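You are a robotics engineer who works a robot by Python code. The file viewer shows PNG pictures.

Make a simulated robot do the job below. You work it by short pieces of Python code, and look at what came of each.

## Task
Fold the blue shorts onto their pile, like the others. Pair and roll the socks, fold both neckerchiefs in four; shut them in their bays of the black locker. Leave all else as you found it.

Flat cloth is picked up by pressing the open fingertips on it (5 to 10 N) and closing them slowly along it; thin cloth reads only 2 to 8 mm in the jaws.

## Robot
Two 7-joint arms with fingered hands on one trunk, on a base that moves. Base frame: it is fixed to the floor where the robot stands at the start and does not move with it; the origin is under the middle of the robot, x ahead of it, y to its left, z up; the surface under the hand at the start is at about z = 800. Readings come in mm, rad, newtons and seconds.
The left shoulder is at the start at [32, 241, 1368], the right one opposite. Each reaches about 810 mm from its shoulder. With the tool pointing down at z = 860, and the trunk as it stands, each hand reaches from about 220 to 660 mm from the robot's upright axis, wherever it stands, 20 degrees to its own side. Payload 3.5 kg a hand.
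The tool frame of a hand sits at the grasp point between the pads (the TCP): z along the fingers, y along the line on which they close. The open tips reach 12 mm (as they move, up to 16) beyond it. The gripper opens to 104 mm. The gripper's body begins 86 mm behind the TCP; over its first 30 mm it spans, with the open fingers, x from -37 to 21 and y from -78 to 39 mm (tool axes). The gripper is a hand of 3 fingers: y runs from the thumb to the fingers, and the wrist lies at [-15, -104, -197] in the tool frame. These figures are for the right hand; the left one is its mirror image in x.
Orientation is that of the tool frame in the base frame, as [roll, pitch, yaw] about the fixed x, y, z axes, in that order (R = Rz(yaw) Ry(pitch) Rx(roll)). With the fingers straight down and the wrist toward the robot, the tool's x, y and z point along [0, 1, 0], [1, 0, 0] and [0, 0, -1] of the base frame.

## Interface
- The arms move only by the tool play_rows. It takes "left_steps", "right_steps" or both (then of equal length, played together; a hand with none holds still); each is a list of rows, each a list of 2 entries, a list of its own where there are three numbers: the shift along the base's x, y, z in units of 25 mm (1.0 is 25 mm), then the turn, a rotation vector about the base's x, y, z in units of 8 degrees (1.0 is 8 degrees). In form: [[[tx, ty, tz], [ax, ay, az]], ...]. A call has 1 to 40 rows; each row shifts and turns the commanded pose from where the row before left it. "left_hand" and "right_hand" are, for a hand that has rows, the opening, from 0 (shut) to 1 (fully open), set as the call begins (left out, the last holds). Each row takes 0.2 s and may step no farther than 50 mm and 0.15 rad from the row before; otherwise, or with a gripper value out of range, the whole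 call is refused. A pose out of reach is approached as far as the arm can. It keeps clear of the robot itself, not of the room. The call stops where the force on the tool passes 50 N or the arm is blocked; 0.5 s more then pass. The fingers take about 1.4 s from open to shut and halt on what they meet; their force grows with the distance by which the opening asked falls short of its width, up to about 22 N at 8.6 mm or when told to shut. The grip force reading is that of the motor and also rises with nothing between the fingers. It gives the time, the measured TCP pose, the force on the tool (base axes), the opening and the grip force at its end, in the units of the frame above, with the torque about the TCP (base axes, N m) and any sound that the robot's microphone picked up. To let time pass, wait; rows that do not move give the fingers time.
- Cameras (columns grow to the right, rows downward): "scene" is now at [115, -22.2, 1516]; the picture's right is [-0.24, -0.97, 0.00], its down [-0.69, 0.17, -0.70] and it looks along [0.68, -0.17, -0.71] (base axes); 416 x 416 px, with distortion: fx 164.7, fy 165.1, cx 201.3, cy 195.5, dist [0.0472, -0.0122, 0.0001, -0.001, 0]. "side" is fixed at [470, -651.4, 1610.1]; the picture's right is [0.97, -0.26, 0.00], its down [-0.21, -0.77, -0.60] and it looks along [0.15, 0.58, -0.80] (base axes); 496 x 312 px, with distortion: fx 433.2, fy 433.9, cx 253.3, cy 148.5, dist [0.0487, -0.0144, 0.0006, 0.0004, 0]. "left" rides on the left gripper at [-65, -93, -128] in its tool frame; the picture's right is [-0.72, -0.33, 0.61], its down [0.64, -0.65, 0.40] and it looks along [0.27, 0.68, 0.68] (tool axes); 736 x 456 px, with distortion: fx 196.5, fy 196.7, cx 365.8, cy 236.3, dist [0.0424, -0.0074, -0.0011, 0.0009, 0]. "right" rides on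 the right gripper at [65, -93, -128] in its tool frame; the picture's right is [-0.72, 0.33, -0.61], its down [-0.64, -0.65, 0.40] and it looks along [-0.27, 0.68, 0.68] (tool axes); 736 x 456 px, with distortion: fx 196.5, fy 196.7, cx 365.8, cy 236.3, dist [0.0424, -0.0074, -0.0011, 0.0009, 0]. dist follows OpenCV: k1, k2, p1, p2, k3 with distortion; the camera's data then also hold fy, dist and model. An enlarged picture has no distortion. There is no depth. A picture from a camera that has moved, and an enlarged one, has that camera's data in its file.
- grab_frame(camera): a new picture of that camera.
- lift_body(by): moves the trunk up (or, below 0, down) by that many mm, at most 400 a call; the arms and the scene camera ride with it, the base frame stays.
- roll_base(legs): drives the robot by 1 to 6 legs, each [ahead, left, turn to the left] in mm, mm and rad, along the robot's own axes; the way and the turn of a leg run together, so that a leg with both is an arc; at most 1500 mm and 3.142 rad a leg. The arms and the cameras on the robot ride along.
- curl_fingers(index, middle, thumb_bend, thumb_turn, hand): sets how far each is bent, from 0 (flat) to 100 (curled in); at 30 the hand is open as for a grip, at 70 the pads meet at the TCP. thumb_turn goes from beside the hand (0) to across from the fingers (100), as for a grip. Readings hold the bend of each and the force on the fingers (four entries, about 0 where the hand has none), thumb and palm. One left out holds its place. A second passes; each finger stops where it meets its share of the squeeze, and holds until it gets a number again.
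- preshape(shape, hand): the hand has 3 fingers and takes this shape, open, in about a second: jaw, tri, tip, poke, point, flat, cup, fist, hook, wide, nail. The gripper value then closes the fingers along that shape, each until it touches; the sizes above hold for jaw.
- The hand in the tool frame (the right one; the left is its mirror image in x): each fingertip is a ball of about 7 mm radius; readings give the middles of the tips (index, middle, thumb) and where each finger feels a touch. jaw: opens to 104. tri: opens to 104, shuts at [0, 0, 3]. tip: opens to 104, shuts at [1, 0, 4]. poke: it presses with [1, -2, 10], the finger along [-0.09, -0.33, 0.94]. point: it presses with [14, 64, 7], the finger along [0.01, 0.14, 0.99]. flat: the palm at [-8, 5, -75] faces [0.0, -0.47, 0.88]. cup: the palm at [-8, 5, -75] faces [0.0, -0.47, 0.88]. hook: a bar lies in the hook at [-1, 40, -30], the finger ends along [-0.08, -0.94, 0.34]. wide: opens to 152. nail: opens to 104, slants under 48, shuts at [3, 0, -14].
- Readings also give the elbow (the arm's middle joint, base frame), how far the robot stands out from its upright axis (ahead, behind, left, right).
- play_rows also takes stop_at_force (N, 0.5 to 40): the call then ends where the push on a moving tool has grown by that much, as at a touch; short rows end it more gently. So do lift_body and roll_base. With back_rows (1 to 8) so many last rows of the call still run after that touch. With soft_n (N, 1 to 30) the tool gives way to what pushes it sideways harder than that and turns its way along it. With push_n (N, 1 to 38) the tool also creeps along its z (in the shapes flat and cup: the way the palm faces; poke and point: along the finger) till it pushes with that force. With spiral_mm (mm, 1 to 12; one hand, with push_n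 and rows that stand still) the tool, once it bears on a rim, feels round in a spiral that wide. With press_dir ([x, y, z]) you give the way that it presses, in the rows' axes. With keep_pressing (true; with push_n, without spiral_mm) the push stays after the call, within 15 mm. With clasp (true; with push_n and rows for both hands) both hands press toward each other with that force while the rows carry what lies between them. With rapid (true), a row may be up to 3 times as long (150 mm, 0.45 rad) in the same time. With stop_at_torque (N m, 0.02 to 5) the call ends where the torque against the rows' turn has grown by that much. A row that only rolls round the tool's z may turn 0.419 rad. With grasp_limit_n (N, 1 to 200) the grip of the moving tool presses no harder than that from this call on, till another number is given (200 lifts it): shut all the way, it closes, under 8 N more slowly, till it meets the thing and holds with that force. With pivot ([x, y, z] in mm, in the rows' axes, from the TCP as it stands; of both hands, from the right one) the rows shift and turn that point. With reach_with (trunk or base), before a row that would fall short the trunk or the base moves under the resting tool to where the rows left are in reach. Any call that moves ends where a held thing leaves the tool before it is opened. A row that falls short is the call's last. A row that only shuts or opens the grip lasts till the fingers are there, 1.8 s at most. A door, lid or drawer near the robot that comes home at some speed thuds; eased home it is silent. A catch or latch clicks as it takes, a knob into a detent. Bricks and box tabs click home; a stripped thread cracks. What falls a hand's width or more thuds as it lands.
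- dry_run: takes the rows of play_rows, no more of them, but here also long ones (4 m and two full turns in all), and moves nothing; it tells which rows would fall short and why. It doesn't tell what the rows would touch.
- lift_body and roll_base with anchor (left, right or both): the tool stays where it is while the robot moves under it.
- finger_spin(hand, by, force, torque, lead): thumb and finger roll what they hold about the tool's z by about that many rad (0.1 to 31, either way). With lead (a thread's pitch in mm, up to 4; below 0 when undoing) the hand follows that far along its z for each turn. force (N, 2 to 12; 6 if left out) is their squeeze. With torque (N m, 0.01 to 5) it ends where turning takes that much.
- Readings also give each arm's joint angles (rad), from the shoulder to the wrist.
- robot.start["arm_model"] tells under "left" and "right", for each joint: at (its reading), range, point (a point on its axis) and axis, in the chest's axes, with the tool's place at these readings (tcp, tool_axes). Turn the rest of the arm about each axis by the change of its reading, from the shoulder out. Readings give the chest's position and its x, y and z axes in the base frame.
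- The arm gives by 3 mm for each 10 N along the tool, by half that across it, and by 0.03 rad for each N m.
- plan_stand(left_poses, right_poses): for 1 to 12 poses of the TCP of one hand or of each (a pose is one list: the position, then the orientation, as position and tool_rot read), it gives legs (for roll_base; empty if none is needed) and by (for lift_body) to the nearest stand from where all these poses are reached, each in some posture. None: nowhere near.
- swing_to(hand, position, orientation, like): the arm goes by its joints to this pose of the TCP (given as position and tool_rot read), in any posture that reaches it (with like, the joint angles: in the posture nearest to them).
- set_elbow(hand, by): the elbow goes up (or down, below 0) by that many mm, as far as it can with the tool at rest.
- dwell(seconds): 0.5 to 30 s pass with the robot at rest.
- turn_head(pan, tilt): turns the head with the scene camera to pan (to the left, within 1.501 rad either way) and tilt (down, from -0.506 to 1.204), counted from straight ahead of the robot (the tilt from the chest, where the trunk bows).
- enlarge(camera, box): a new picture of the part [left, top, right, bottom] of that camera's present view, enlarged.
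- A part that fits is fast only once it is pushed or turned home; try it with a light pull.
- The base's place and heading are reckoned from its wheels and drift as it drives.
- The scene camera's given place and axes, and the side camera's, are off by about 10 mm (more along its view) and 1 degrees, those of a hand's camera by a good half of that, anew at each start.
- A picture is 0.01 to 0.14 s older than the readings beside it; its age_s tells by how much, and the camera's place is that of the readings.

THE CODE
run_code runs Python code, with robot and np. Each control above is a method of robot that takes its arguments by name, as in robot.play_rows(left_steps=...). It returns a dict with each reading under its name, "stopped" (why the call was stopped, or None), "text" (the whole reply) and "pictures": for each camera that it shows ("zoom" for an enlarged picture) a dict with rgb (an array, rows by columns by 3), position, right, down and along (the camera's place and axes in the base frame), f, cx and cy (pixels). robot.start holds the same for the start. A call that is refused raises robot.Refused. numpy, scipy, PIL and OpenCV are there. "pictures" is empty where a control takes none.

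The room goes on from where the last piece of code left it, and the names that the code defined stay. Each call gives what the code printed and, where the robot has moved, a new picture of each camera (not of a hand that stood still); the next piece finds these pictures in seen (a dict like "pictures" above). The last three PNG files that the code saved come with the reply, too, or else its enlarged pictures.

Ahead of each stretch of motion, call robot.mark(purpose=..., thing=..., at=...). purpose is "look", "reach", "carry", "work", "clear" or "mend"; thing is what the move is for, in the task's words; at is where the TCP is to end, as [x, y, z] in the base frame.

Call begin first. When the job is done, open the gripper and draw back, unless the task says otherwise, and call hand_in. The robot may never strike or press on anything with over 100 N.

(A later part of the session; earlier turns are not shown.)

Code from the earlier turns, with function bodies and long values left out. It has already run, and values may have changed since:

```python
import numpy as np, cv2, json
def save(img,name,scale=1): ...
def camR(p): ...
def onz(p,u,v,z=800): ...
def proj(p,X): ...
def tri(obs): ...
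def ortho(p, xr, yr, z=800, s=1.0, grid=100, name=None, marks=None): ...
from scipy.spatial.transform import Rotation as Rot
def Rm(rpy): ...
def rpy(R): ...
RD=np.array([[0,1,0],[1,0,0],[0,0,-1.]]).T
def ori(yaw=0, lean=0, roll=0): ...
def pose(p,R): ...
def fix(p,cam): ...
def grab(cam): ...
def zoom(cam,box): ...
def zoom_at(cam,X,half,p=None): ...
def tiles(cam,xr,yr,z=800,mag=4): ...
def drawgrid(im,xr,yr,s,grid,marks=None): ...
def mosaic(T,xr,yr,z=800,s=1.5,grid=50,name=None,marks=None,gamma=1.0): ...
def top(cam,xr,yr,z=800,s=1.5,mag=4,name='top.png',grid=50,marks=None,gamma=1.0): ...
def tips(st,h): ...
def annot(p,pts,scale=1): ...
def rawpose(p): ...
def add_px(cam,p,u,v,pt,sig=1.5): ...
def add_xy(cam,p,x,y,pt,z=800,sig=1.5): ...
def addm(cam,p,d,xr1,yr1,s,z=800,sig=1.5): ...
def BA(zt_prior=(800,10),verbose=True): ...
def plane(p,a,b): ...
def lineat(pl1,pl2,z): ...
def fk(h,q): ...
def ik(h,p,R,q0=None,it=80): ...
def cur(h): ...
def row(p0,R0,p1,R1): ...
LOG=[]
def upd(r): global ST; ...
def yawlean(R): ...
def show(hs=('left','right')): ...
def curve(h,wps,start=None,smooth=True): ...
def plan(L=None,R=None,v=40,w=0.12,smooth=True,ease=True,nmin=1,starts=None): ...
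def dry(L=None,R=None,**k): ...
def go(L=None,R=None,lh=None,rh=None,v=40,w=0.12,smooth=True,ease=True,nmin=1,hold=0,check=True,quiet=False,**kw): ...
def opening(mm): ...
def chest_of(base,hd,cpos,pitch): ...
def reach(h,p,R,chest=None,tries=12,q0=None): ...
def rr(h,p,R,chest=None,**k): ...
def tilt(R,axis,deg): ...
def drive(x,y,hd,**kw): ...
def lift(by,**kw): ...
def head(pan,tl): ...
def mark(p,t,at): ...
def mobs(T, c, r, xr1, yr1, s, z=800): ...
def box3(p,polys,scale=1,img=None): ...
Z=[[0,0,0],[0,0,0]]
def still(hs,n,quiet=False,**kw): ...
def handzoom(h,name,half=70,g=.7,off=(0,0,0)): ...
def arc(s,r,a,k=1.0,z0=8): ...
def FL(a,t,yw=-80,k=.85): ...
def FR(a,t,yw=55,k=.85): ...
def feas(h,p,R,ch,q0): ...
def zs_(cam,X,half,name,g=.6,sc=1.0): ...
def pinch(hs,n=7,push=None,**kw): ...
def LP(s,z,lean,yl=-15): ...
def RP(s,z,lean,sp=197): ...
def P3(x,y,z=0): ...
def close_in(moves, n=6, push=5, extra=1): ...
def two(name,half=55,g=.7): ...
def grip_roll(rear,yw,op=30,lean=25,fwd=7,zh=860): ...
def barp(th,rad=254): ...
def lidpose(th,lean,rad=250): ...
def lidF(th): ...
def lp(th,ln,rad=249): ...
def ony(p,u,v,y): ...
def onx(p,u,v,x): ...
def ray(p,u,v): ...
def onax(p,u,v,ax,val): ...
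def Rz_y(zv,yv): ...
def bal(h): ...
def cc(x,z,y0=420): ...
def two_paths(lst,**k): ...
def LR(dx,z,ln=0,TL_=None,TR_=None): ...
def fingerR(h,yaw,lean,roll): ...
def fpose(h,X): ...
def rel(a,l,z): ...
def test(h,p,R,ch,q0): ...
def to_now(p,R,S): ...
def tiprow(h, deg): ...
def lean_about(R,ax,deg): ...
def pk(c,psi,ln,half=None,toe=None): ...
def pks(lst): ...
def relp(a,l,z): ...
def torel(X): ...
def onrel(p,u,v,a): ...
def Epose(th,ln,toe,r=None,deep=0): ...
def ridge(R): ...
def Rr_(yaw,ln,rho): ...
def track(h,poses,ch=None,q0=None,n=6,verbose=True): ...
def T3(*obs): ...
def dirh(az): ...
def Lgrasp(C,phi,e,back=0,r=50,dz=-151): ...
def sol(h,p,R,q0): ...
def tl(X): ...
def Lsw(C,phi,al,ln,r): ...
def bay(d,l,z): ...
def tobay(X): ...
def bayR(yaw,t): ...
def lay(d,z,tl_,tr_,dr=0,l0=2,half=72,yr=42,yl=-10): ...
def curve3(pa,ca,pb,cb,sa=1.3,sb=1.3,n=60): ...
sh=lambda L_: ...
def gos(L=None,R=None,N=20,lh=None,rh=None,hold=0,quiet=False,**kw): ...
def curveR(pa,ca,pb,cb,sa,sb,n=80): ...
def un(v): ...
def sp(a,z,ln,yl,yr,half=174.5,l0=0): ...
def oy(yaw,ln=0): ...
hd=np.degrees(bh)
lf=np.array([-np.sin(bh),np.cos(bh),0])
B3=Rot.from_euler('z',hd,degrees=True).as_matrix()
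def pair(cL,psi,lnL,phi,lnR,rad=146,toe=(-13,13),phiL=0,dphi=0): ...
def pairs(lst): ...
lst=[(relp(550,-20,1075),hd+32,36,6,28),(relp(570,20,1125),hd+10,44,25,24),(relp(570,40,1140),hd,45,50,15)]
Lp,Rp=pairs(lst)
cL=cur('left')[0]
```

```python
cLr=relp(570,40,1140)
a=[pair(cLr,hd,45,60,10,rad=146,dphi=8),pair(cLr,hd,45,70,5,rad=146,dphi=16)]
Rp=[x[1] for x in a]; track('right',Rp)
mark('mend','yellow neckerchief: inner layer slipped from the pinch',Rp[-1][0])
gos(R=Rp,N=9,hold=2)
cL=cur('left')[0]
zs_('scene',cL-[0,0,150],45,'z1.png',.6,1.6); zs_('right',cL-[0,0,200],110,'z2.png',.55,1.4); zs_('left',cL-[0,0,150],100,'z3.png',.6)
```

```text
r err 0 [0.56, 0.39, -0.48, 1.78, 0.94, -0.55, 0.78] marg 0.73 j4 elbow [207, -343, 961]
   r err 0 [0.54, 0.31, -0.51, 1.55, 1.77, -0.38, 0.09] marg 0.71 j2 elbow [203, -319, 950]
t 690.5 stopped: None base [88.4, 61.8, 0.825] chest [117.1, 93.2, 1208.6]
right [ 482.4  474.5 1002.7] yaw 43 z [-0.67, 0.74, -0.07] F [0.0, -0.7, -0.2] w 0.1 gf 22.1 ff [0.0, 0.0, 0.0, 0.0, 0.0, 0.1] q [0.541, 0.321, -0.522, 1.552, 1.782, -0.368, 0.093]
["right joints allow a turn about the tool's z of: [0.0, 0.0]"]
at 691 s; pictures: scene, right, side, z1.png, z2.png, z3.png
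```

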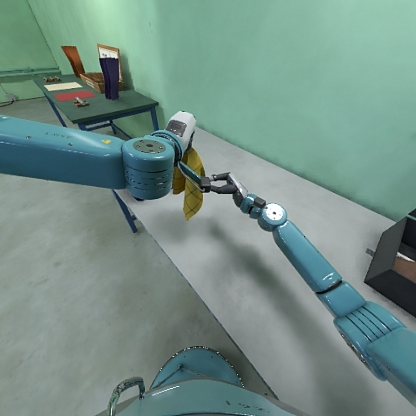

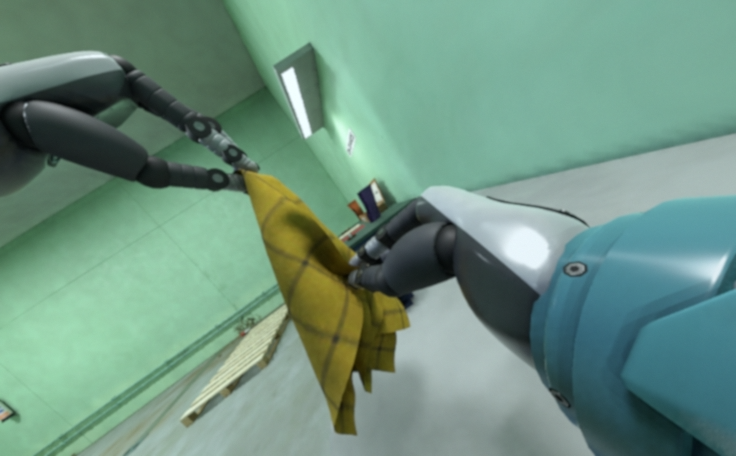

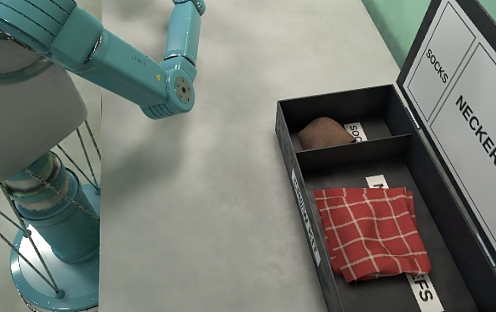

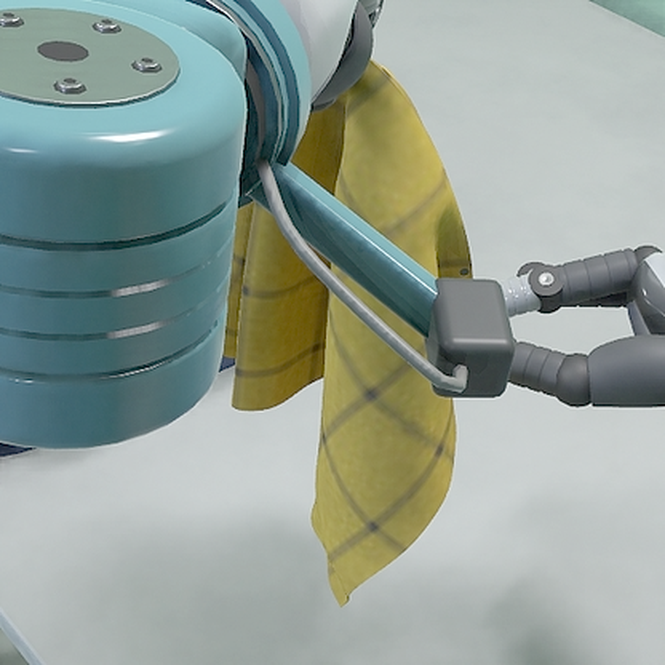

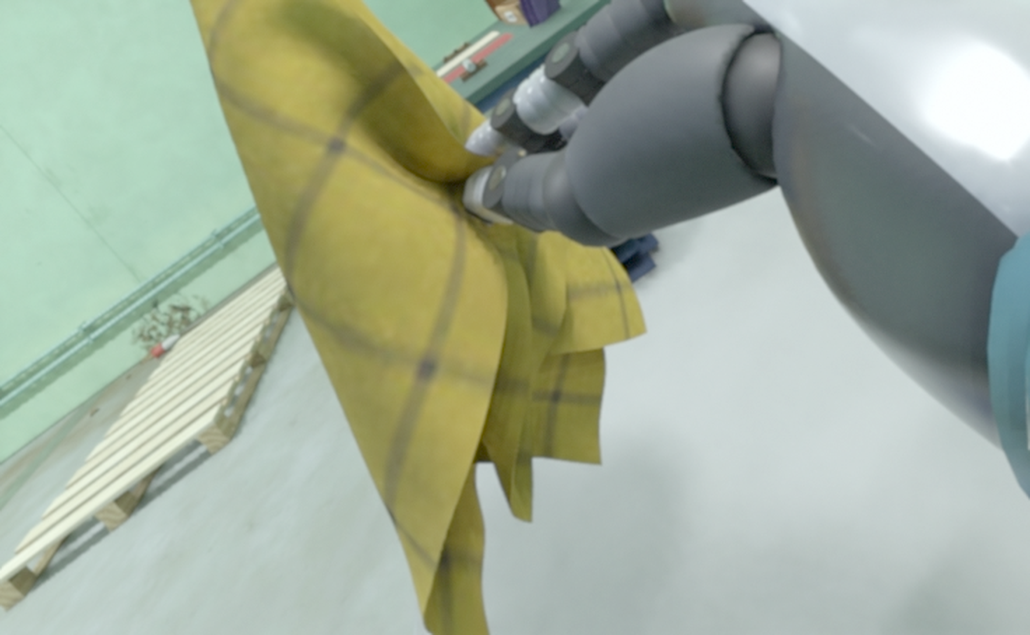

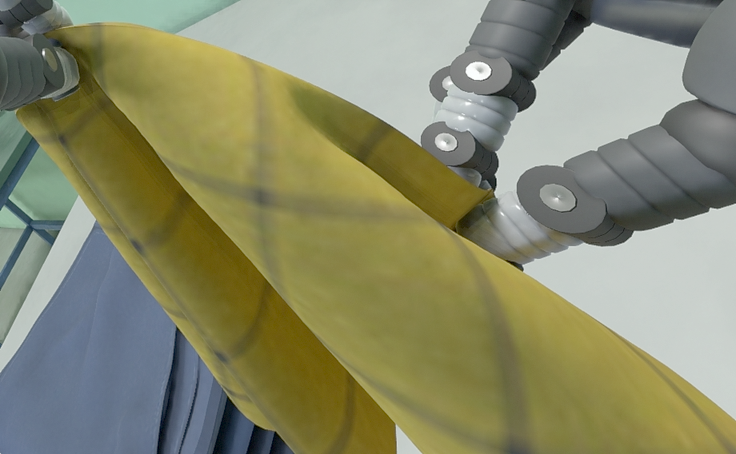

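```python
z1=zoom('right',[320,265,430,365]); a=z1['rgb'].astype(float); a=np.clip((a-30)/130,0,1)**0.8*255; save(a,'z1.png',1.8)
z2=zoom('right',[300,290,450,445]); a=z2['rgb'].astype(float); a=np.clip((a-30)/130,0,1)**0.8*255; save(a,'z2.png',1.8)
```

```text
at 691 s; pictures: z1.png, z2.png
```

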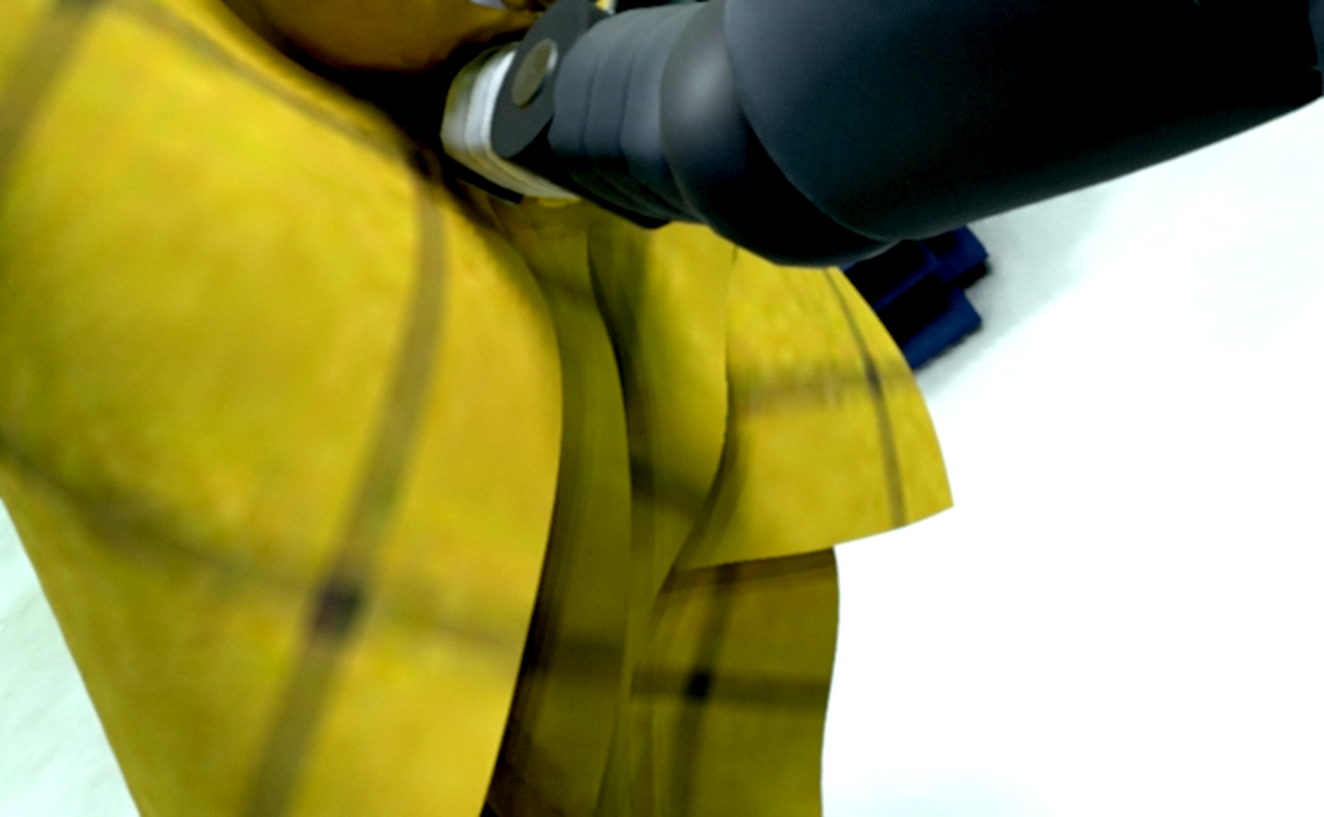

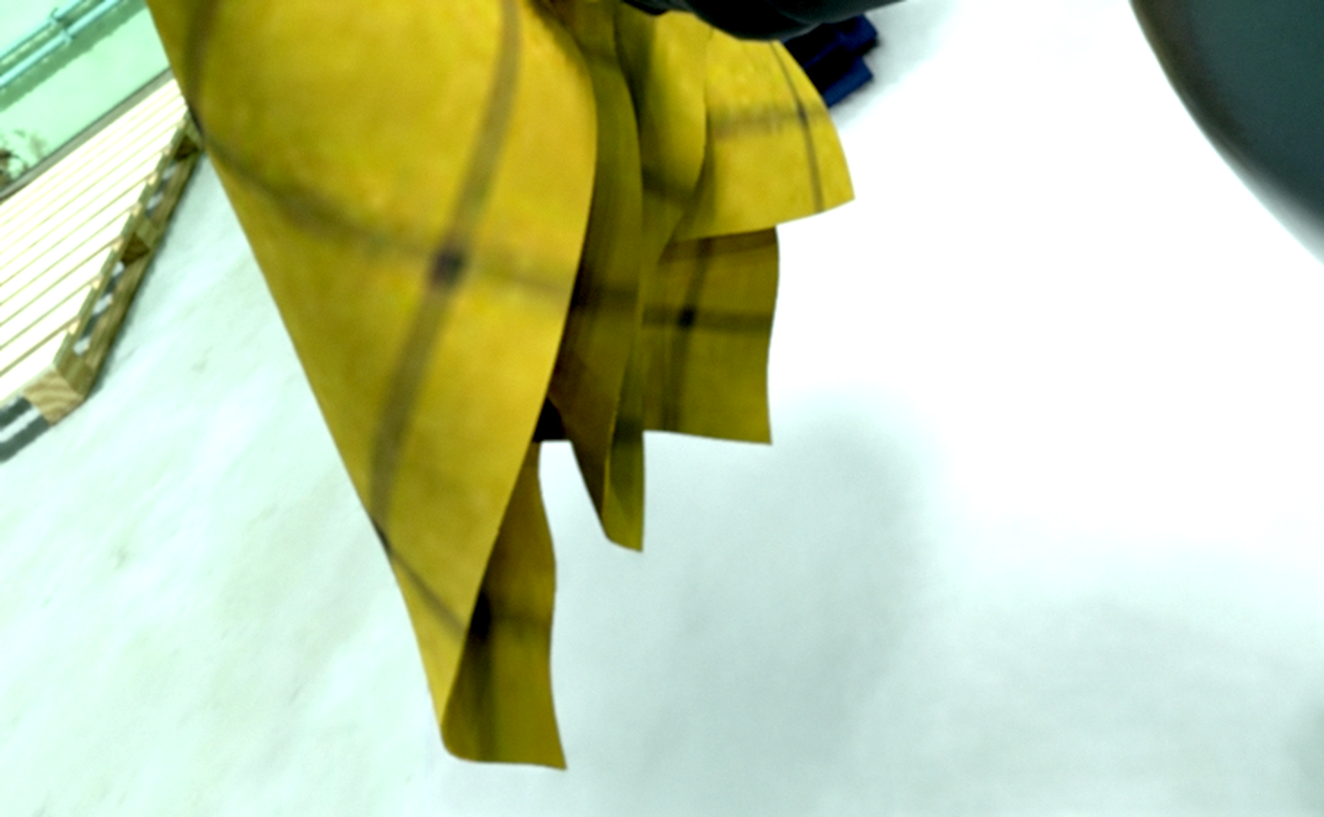

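```python
pR,RR_=cur('right'); pic0=grab('right'); zA=z1; zB=z2
tgt=pR-lf*45+[0,0,-22]
r=upd(robot.play_rows(right_steps=[Z]*2,right_hand=opening(25)))
mark('mend','yellow neckerchief: inner layer slipped from the pinch',tgt)
gos(R=[(pR-lf*25+[0,0,-6],RR_),(tgt,RR_)],N=7,rh=opening(80),hold=3)
cL=cur('left')[0]
zs_('scene',cL-[0,0,150],45,'z1.png',.6,1.6); z2=zs_('right',cL-[0,0,190],85,'z2.png',.55,1.7); zs_('left',cL-[0,0,150],100,'z3.png',.6)
```

```text
t 694.1 stopped: None base [88.4, 61.8, 0.825] chest [117.1, 93.2, 1208.6]
right [515.6 444.2 979.5] yaw 43 z [-0.67, 0.74, -0.07] F [0.5, -0.2, -0.5] w 81.6 gf 0.1 ff [0.0, 0.0, 0.0, 0.1, 0.1, 0.1] q [0.473, 0.321, -0.374, 1.491, 1.913, -0.522, -0.093]
["right joints allow a turn about the tool's z of: [0.0, -1.047]"]
at 695 s; pictures: scene, right, side, z1.png, z2.png, z3.png
```

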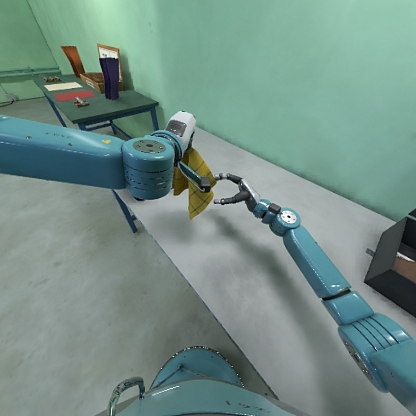

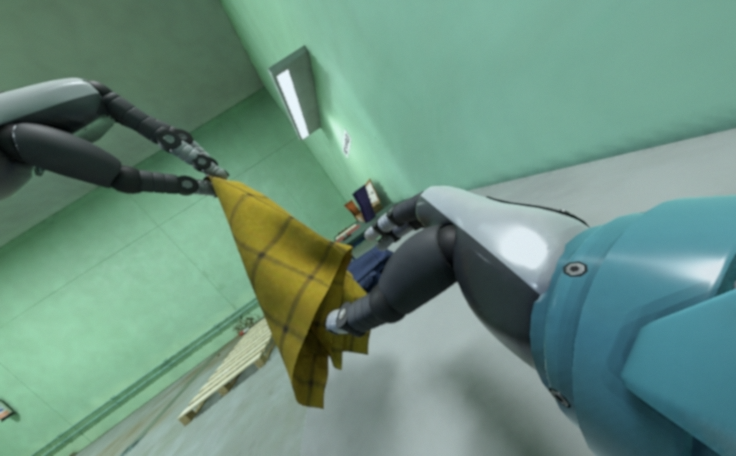

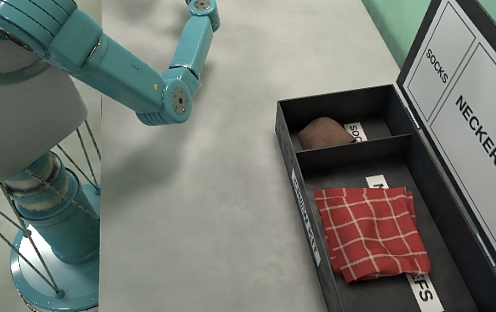

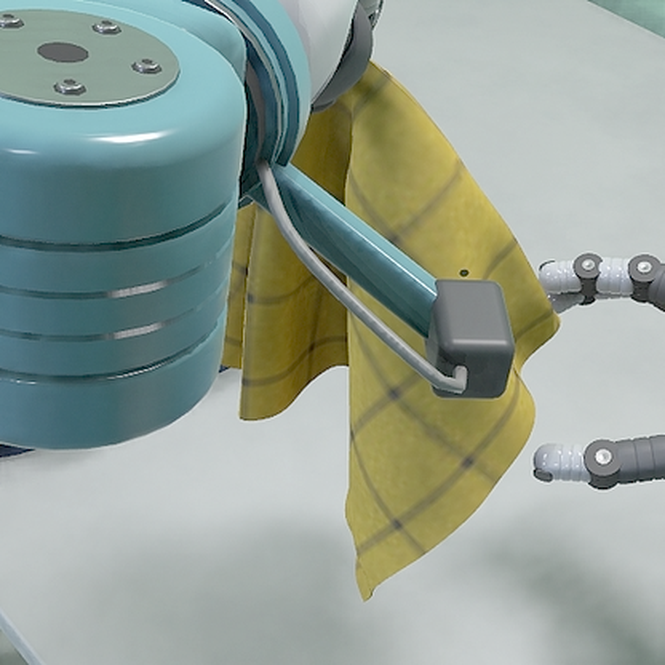

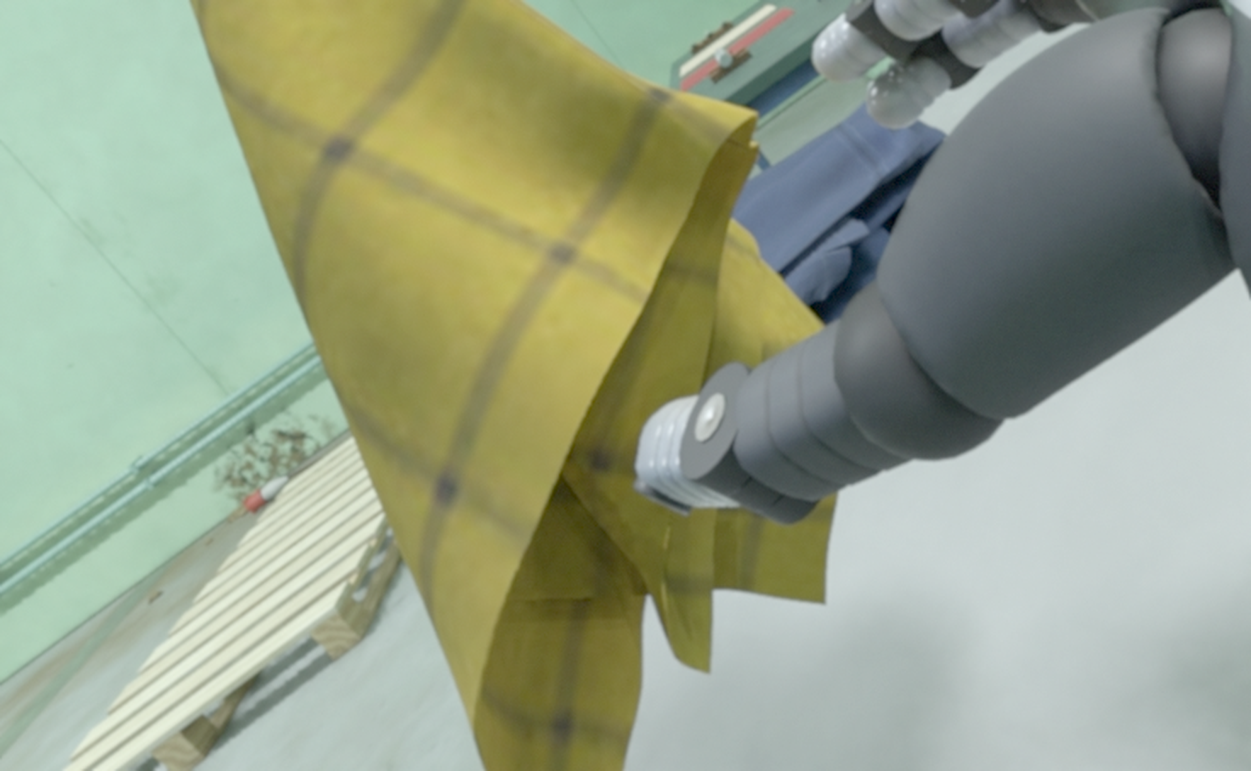

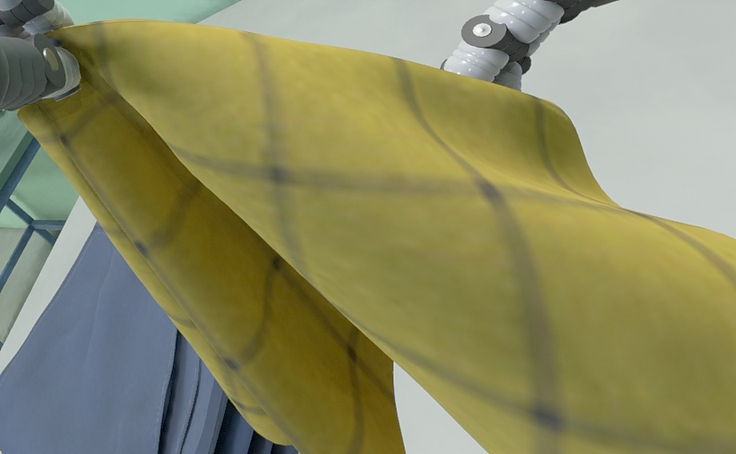

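```python
def enh(z,name,lo_=20,hi_=150,g=.8,sc=1.6):
    a=z['rgb'].astype(float); save(np.clip((a-lo_)/(hi_-lo_),0,1)**g*255,name,sc)
zr=zoom('right',[300,228,380,290]); enh(zr,'z1.png',sc=1.8)
zr2=zoom('right',[270,280,390,410]); enh(zr2,'z2.png',10,120,sc=1.8)
zs=zoom('scene',[195,160,235,200]); enh(zs,'z3.png',20,200,sc=2)
```

```text
at 696 s; pictures: z1.png, z2.png, z3.png
```

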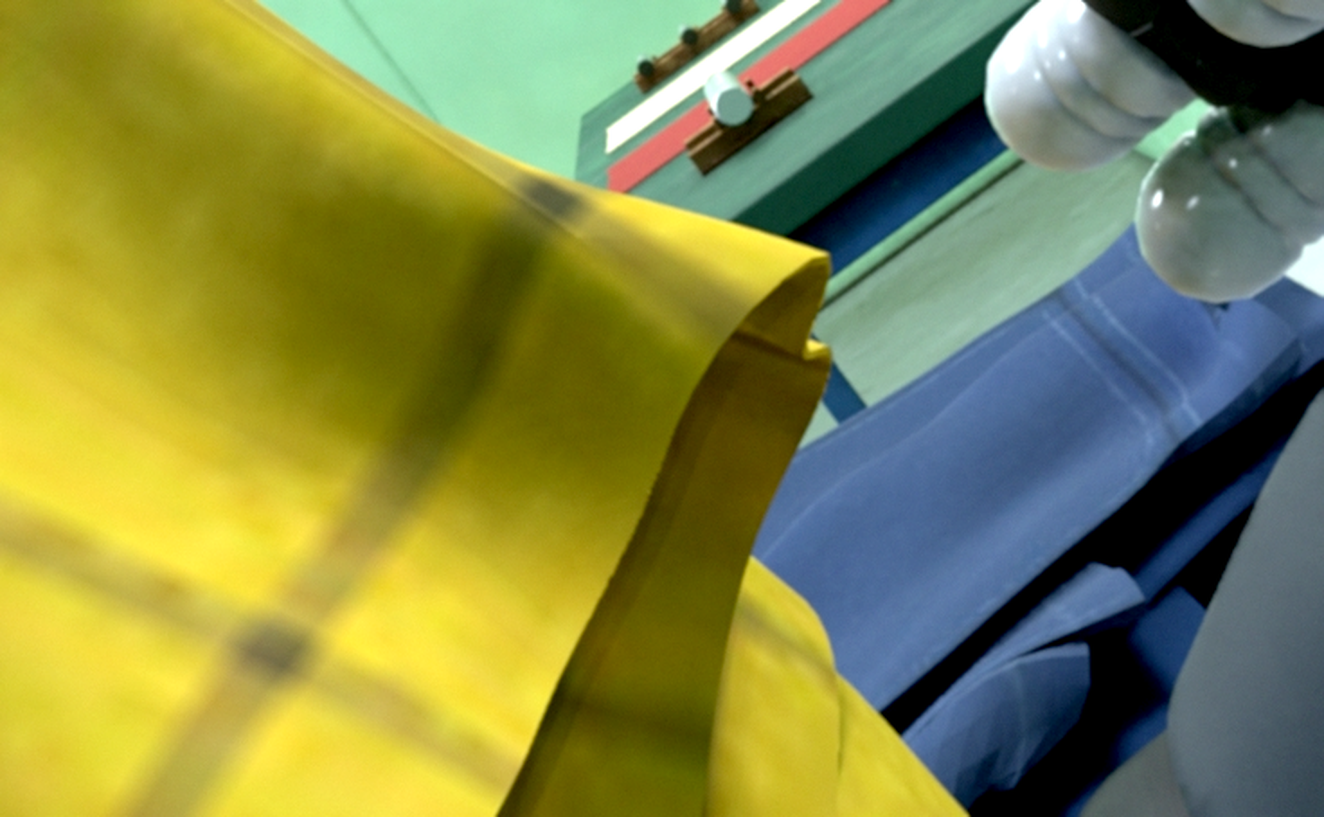

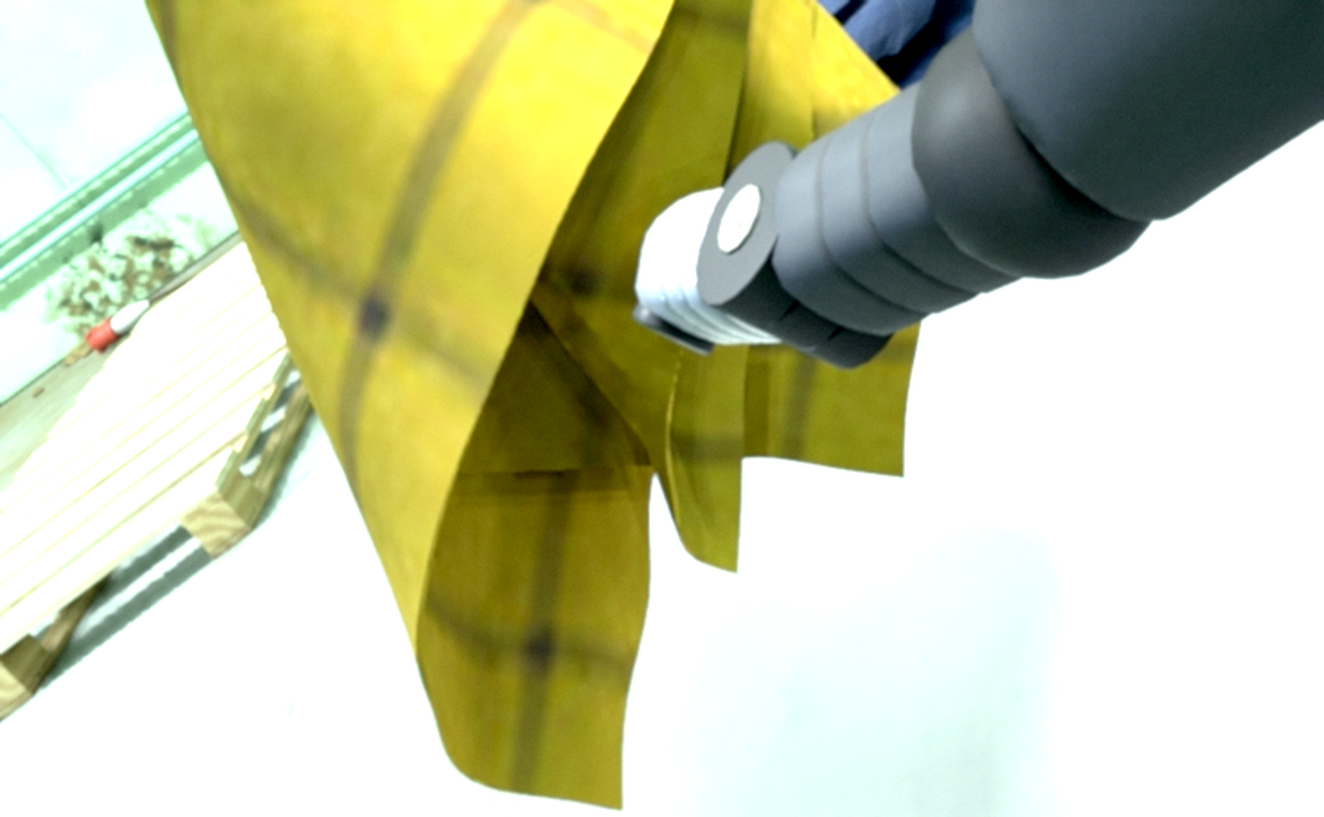

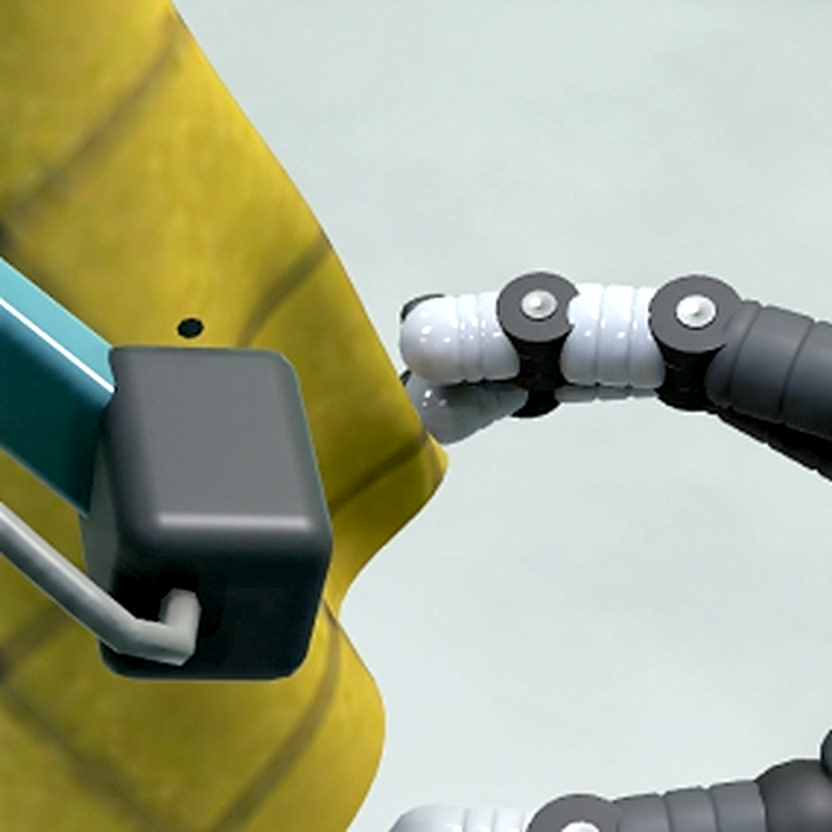

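```python
picA=grab('right'); zrA=zoom('right',[200,170,440,420]); 
def relR(z,y): return Rz_y(B3@np.array(z,float),B3@np.array(y,float))
def campos(h,p,R): return torel(np.array(p)+R@np.array([65 if h=='right' else -65,-93,-128]))
for zL,ln in ((1200,52),(1240,60)):
    Lp=[pair(relp(570,40,zL),hd,ln,0,0)[0]]; track('left',Lp)
for p,z,y in (((600,-90,900),(0.05,1,0),(1,0,0)),((620,-70,900),(-0.3,0.95,0.1),(1,0.3,0)),((600,-90,920),(0,1,0.25),(1,0,0.2))):
    R=relR(z,y); P=relp(*p); print(p,'cam',campos('right',P,R).round(),'wrist',torel(P+R@np.array([-15,-104,-197])).round()); track('right',[(P,R)])
```

```text
l err 0 [1.97, 0.48, -1.72, 2.11, 0.21, -1.46, 1.53] marg 0.40 j4 elbow [333, 355, 1277]
   l err 0 [2.0, 0.48, -1.72, 2.12, 0.11, -1.48, 1.53] marg 0.39 j4 elbow [330, 355, 1287]
(600, -90, 900) cam [ 501. -213.  965.] wrist [ 486. -282.  885.]
   r err 0 [0.57, 0.25, -0.29, 1.04, 2.07, -0.76, -0.21] marg 0.65 j2 elbow [215, -305, 952]
(620, -70, 900) cam [ 572. -226.  952.] wrist [ 579. -287.  865.]
   r err 40 [1.06, 0.09, -0.36, 0.11, 2.2, -1.35, -0.51] marg 0.07 j4 elbow [288, -278, 1007]
(600, -90, 920) cam [ 496. -225.  934.] wrist [ 501. -273.  839.]
   r err 0 [0.72, 0.09, -0.09, 0.58, 2.29, -1.15, -0.63] marg 0.49 j2 elbow [255, -264, 973]
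at 696 s; pictures: 2224_zoom.png
```

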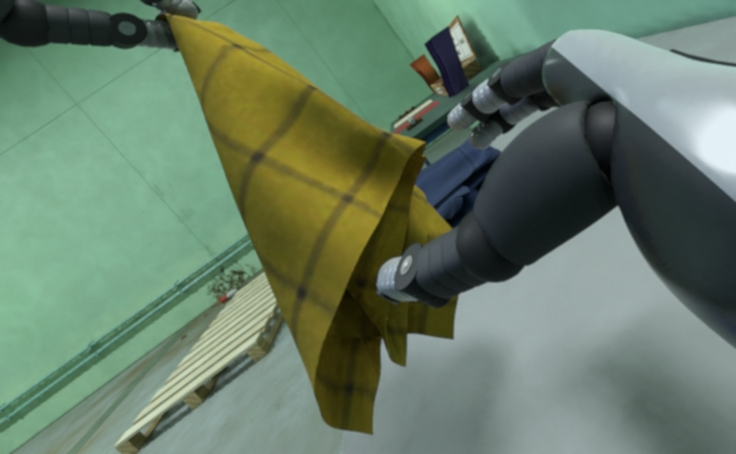

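```python
Lp=[pair(relp(545,40,1255),hd,55,0,0)[0]]; track('left',Lp)
R=relR((0.05,1,0.05),(1,0,0)); Rp=[(relp(585,-70,935),R),(relp(605,-20,905),R)]; track('right',Rp); print(campos('right',*Rp[-1]))
mark('look','yellow neckerchief: find the fold ridges',Rp[-1][0])
gos(L=Lp,R=Rp,N=14,hold=3)
cL=cur('left')[0]
z2=zs_('right',cL-[0,0,190],105,'z2.png',.55,1.9); zs1=zs_('scene',cL-[0,0,150],55,'z1.png',.6,1.8)
```

```text
l err 0 [2.07, 0.49, -1.64, 2.17, 0.3, -1.52, 1.48] marg 0.34 j4 elbow [323, 357, 1306]
   r err 0 [0.51, 0.27, -0.34, 1.25, 2.04, -0.65, -0.06] marg 0.68 j2 elbow [198, -312, 945]
   r err 0 [0.6, 0.1, -0.32, 0.98, 2.06, -0.69, -0.26] marg 0.50 j2 elbow [225, -261, 951]
[ 505.7 -146.3  963.8]
t 699.0 stopped: None base [88.4, 61.8, 0.825] chest [117.5, 94.1, 1207.5]
left [ 428.4  487.3 1253.4] yaw 25 z [0.56, 0.6, -0.57] F [-0.1, 0.3, -0.6] w 0.0 gf 22.2 ff [0.0, 0.0, 0.0, 0.1, 0.0, 0.1] q [2.079, 0.48, -1.651, 2.171, 0.309, -1.522, 1.496]
right [513.7 493.6 906.4] yaw 44 z [-0.7, 0.71, 0.05] F [0.4, -0.3, 0.1] w 81.6 gf 0.2 ff [0.1, 0.1, 0.0, 0.0, 0.0, 0.0] q [0.593, 0.094, -0.304, 0.993, 2.037, -0.691, -0.255]
["left joints allow a turn about the tool's z of: [1.222, -1.571]", "right joints allow a turn about the tool's z of: [1.745, -0.349]"]
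at 699 s; pictures: scene, right, left, side, z2.png, z1.png
```

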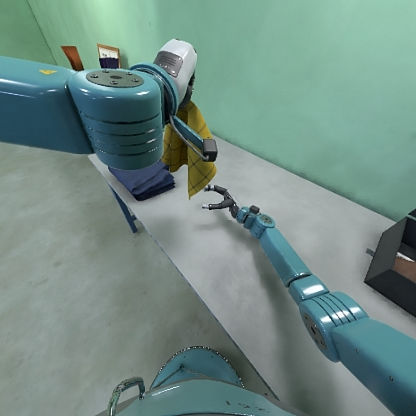

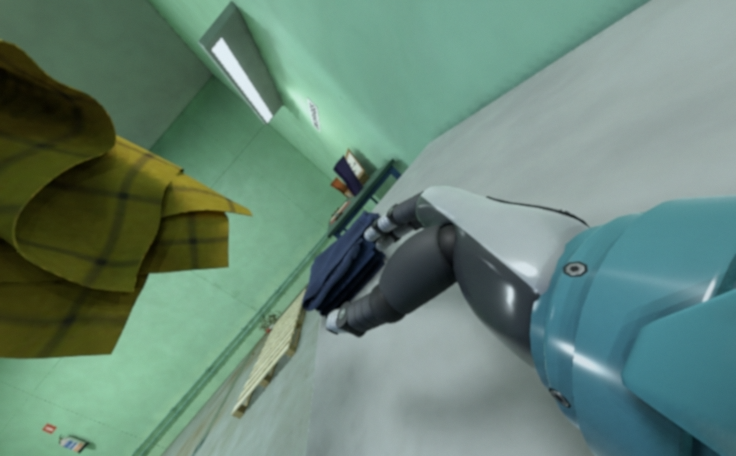

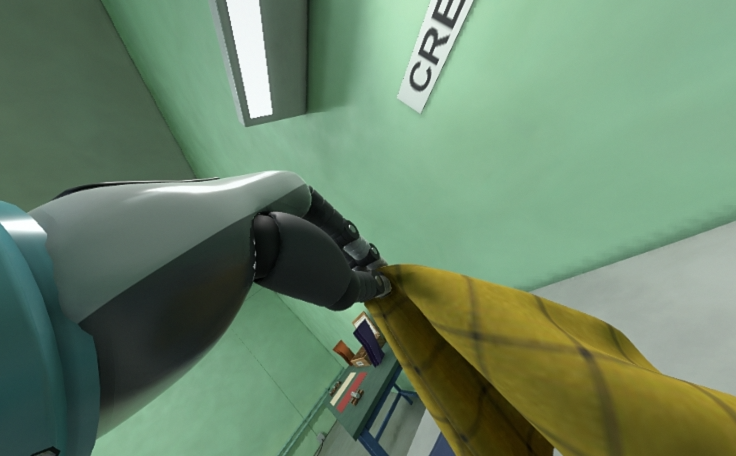

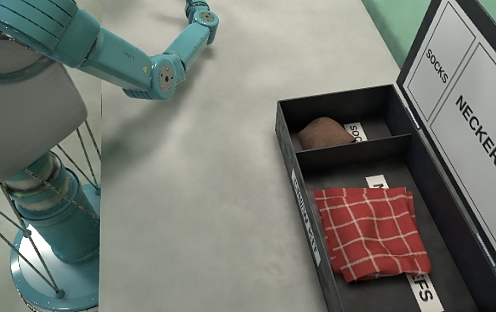

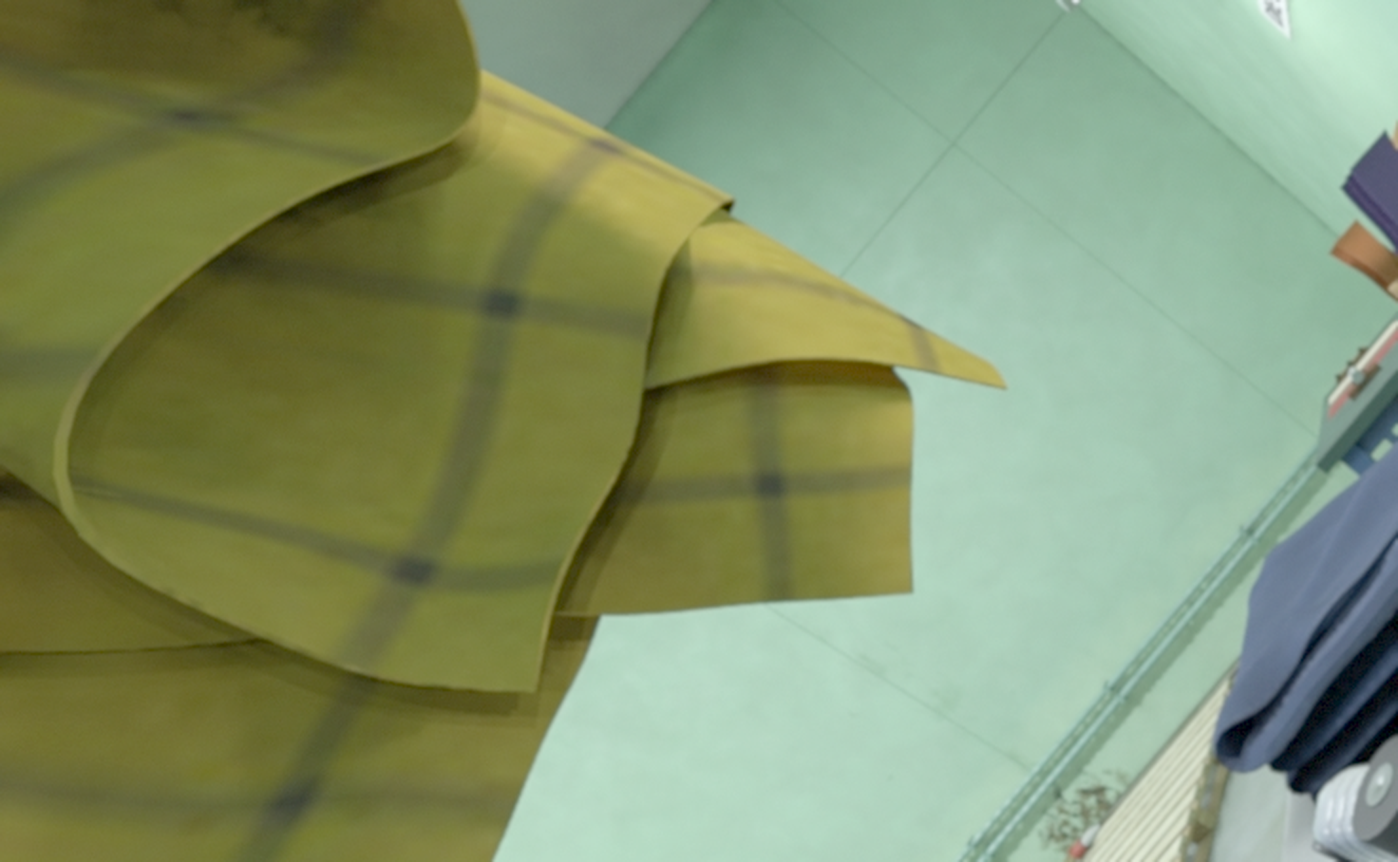

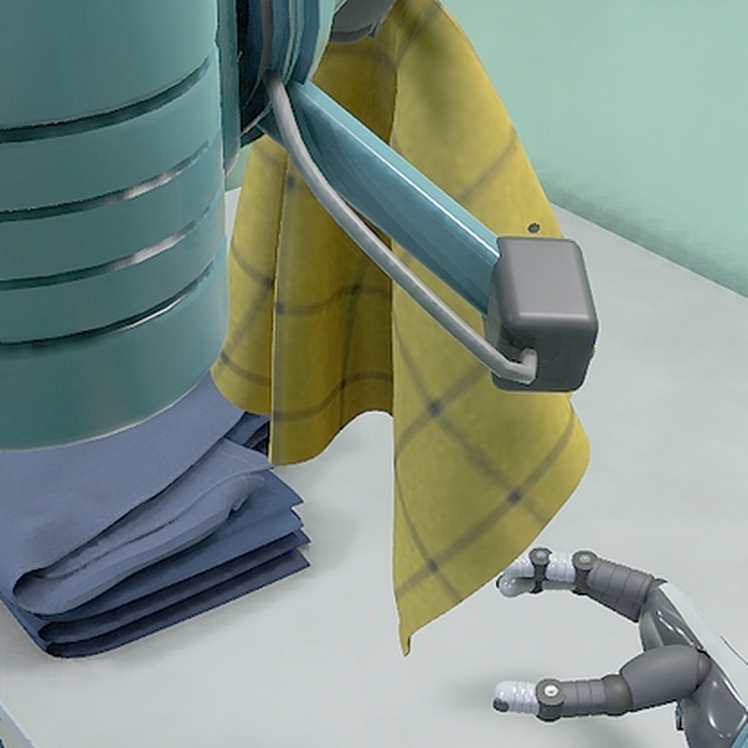

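```python
picB=grab('right'); a=picB['rgb'][20:380,0:280].astype(float); save(np.clip(a/110,0,1)**.8*255,'z1.png',3)
zrB=zoom('right',[0,30,270,370]); enh(zrB,'z2.png',5,120,sc=1.8)
```

```text
at 699 s; pictures: z1.png, z2.png
```

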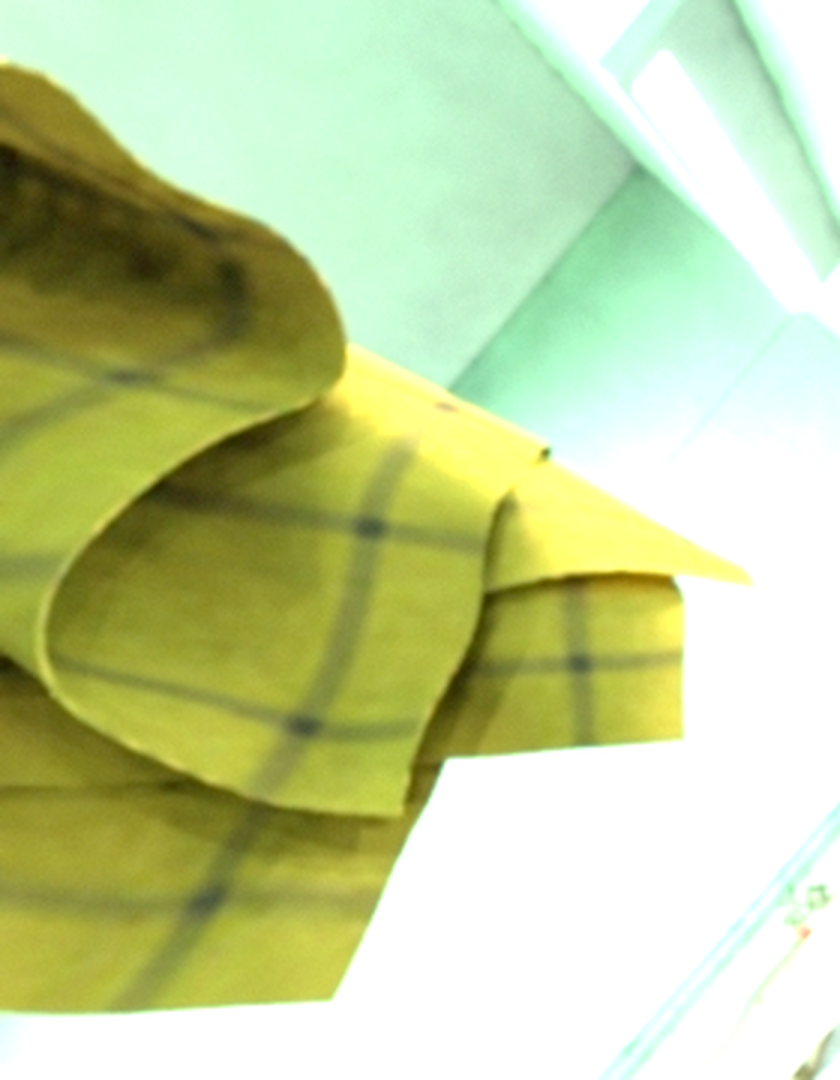

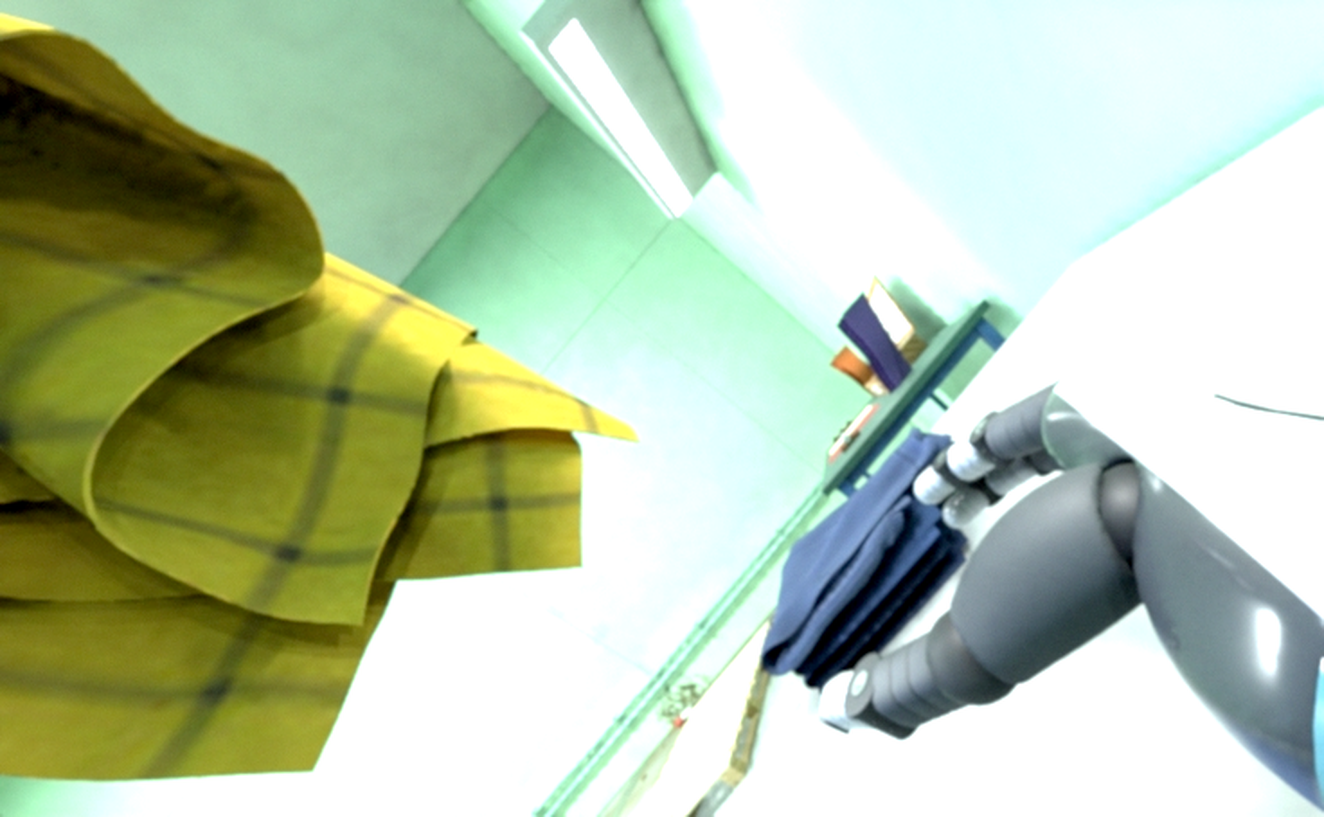

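```python
for i in (233,234,239,241): print(i,LOG[i]['left_joint angles'],LOG[i]['right_joint angles'])
def lo_ori(yaw,lean,roll=0): 
    return Rot.from_euler('z',hd+yaw,degrees=True).as_matrix()@Rot.from_euler('x',roll,degrees=True).as_matrix()@Rot.from_euler('y',-lean,degrees=True).as_matrix()@RD
Rm_=relR((-0.29,-0.5,-0.82),(-0.74,-0.43,0.52)); print((B3.T@lo_ori(-150,31,20)).round(2),(B3.T@Rm_).round(2))
Lp=[(relp(535,25,1235),lo_ori(-45,45,5)),(relp(500,0,1200),lo_ori(-90,36,12)),(relp(450,-25,1170),lo_ori(-125,32,17)),(relp(400,-45,1155),lo_ori(-150,31,20))]
track('left',Lp)
Rp=[(relp(600,-130,930),relR((0,1,-0.1),(1,0,0))),(relp(575,-200,1000),relR((-0.25,0.9,-0.35),(0.95,0.27,0))),(relp(520,-150,1040),relR((-0.62,0.62,-0.47),(0.7,0.7,0))),(relp(450,-85,1015),relR((-0.7,0.6,-0.4),(0.65,0.76,0)))]
track('right',Rp)
```

```text
233 [1.782, 0.979, -2.152, 1.342, 0.176, 0.731, 2.55] [1.377, 0.218, -0.749, 1.171, 2.093, -1.576, -1.302]
234 [1.787, 0.599, -2.121, 1.176, -0.005, 1.251, 2.491] [1.351, 0.119, -0.794, 1.361, 2.201, -1.663, -1.251]
239 [1.74, 0.632, -2.135, 1.347, 0.061, 1.148, 2.47] [1.349, 0.119, -0.794, 1.361, 2.201, -1.663, -1.253]
241 [2.232, 0.41, -2.173, 2.236, 0.328, -1.492, 2.175] [1.225, 0.639, -0.745, 1.637, 1.78, -1.026, -0.632]
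[[ 0.5 -0.8 -0.3]
 [-0.8 -0.3 -0.5]
 [ 0.3  0.5 -0.8]] [[ 0.6 -0.7 -0.3]
 [-0.8 -0.4 -0.5]
 [ 0.2  0.5 -0.8]]
   l err 0 [2.08, 0.8, -1.69, 2.07, 0.63, -0.5, 1.19] marg 0.45 j4 elbow [277, 438, 1289]
   l err 0 [2.48, 0.43, -2.46, 1.61, 0.73, 0.78, 1.08] marg 0.10 j3 elbow [277, 352, 1389]
   l err 0 [2.3, 0.23, -2.39, 1.29, 0.51, 1.32, 0.97] marg 0.18 j3 elbow [320, 291, 1356]
   l err 0 [2.2, 0.06, -2.31, 1.12, 0.4, 1.62, 0.85] marg 0.26 j3 elbow [337, 239, 1333]
   r err 0 [0.61, 0.4, -0.34, 1.16, 1.99, -0.8, -0.03] marg 0.80 j2 elbow [219, -349, 968]
   r err 0 [0.84, 0.65, -0.43, 1.18, 1.96, -1.16, 0.07] marg 0.85 j6 elbow [246, -412, 1035]
   r err 0 [1.1, 0.53, -0.58, 1.06, 1.96, -1.57, -0.06] marg 0.43 j6 elbow [299, -379, 1074]
   r err 0 [0.88, 0.53, -0.59, 1.41, 1.99, -1.43, 0.07] marg 0.58 j6 elbow [265, -379, 1026]
at 699 s; pictures: none, as the robot has not moved
```

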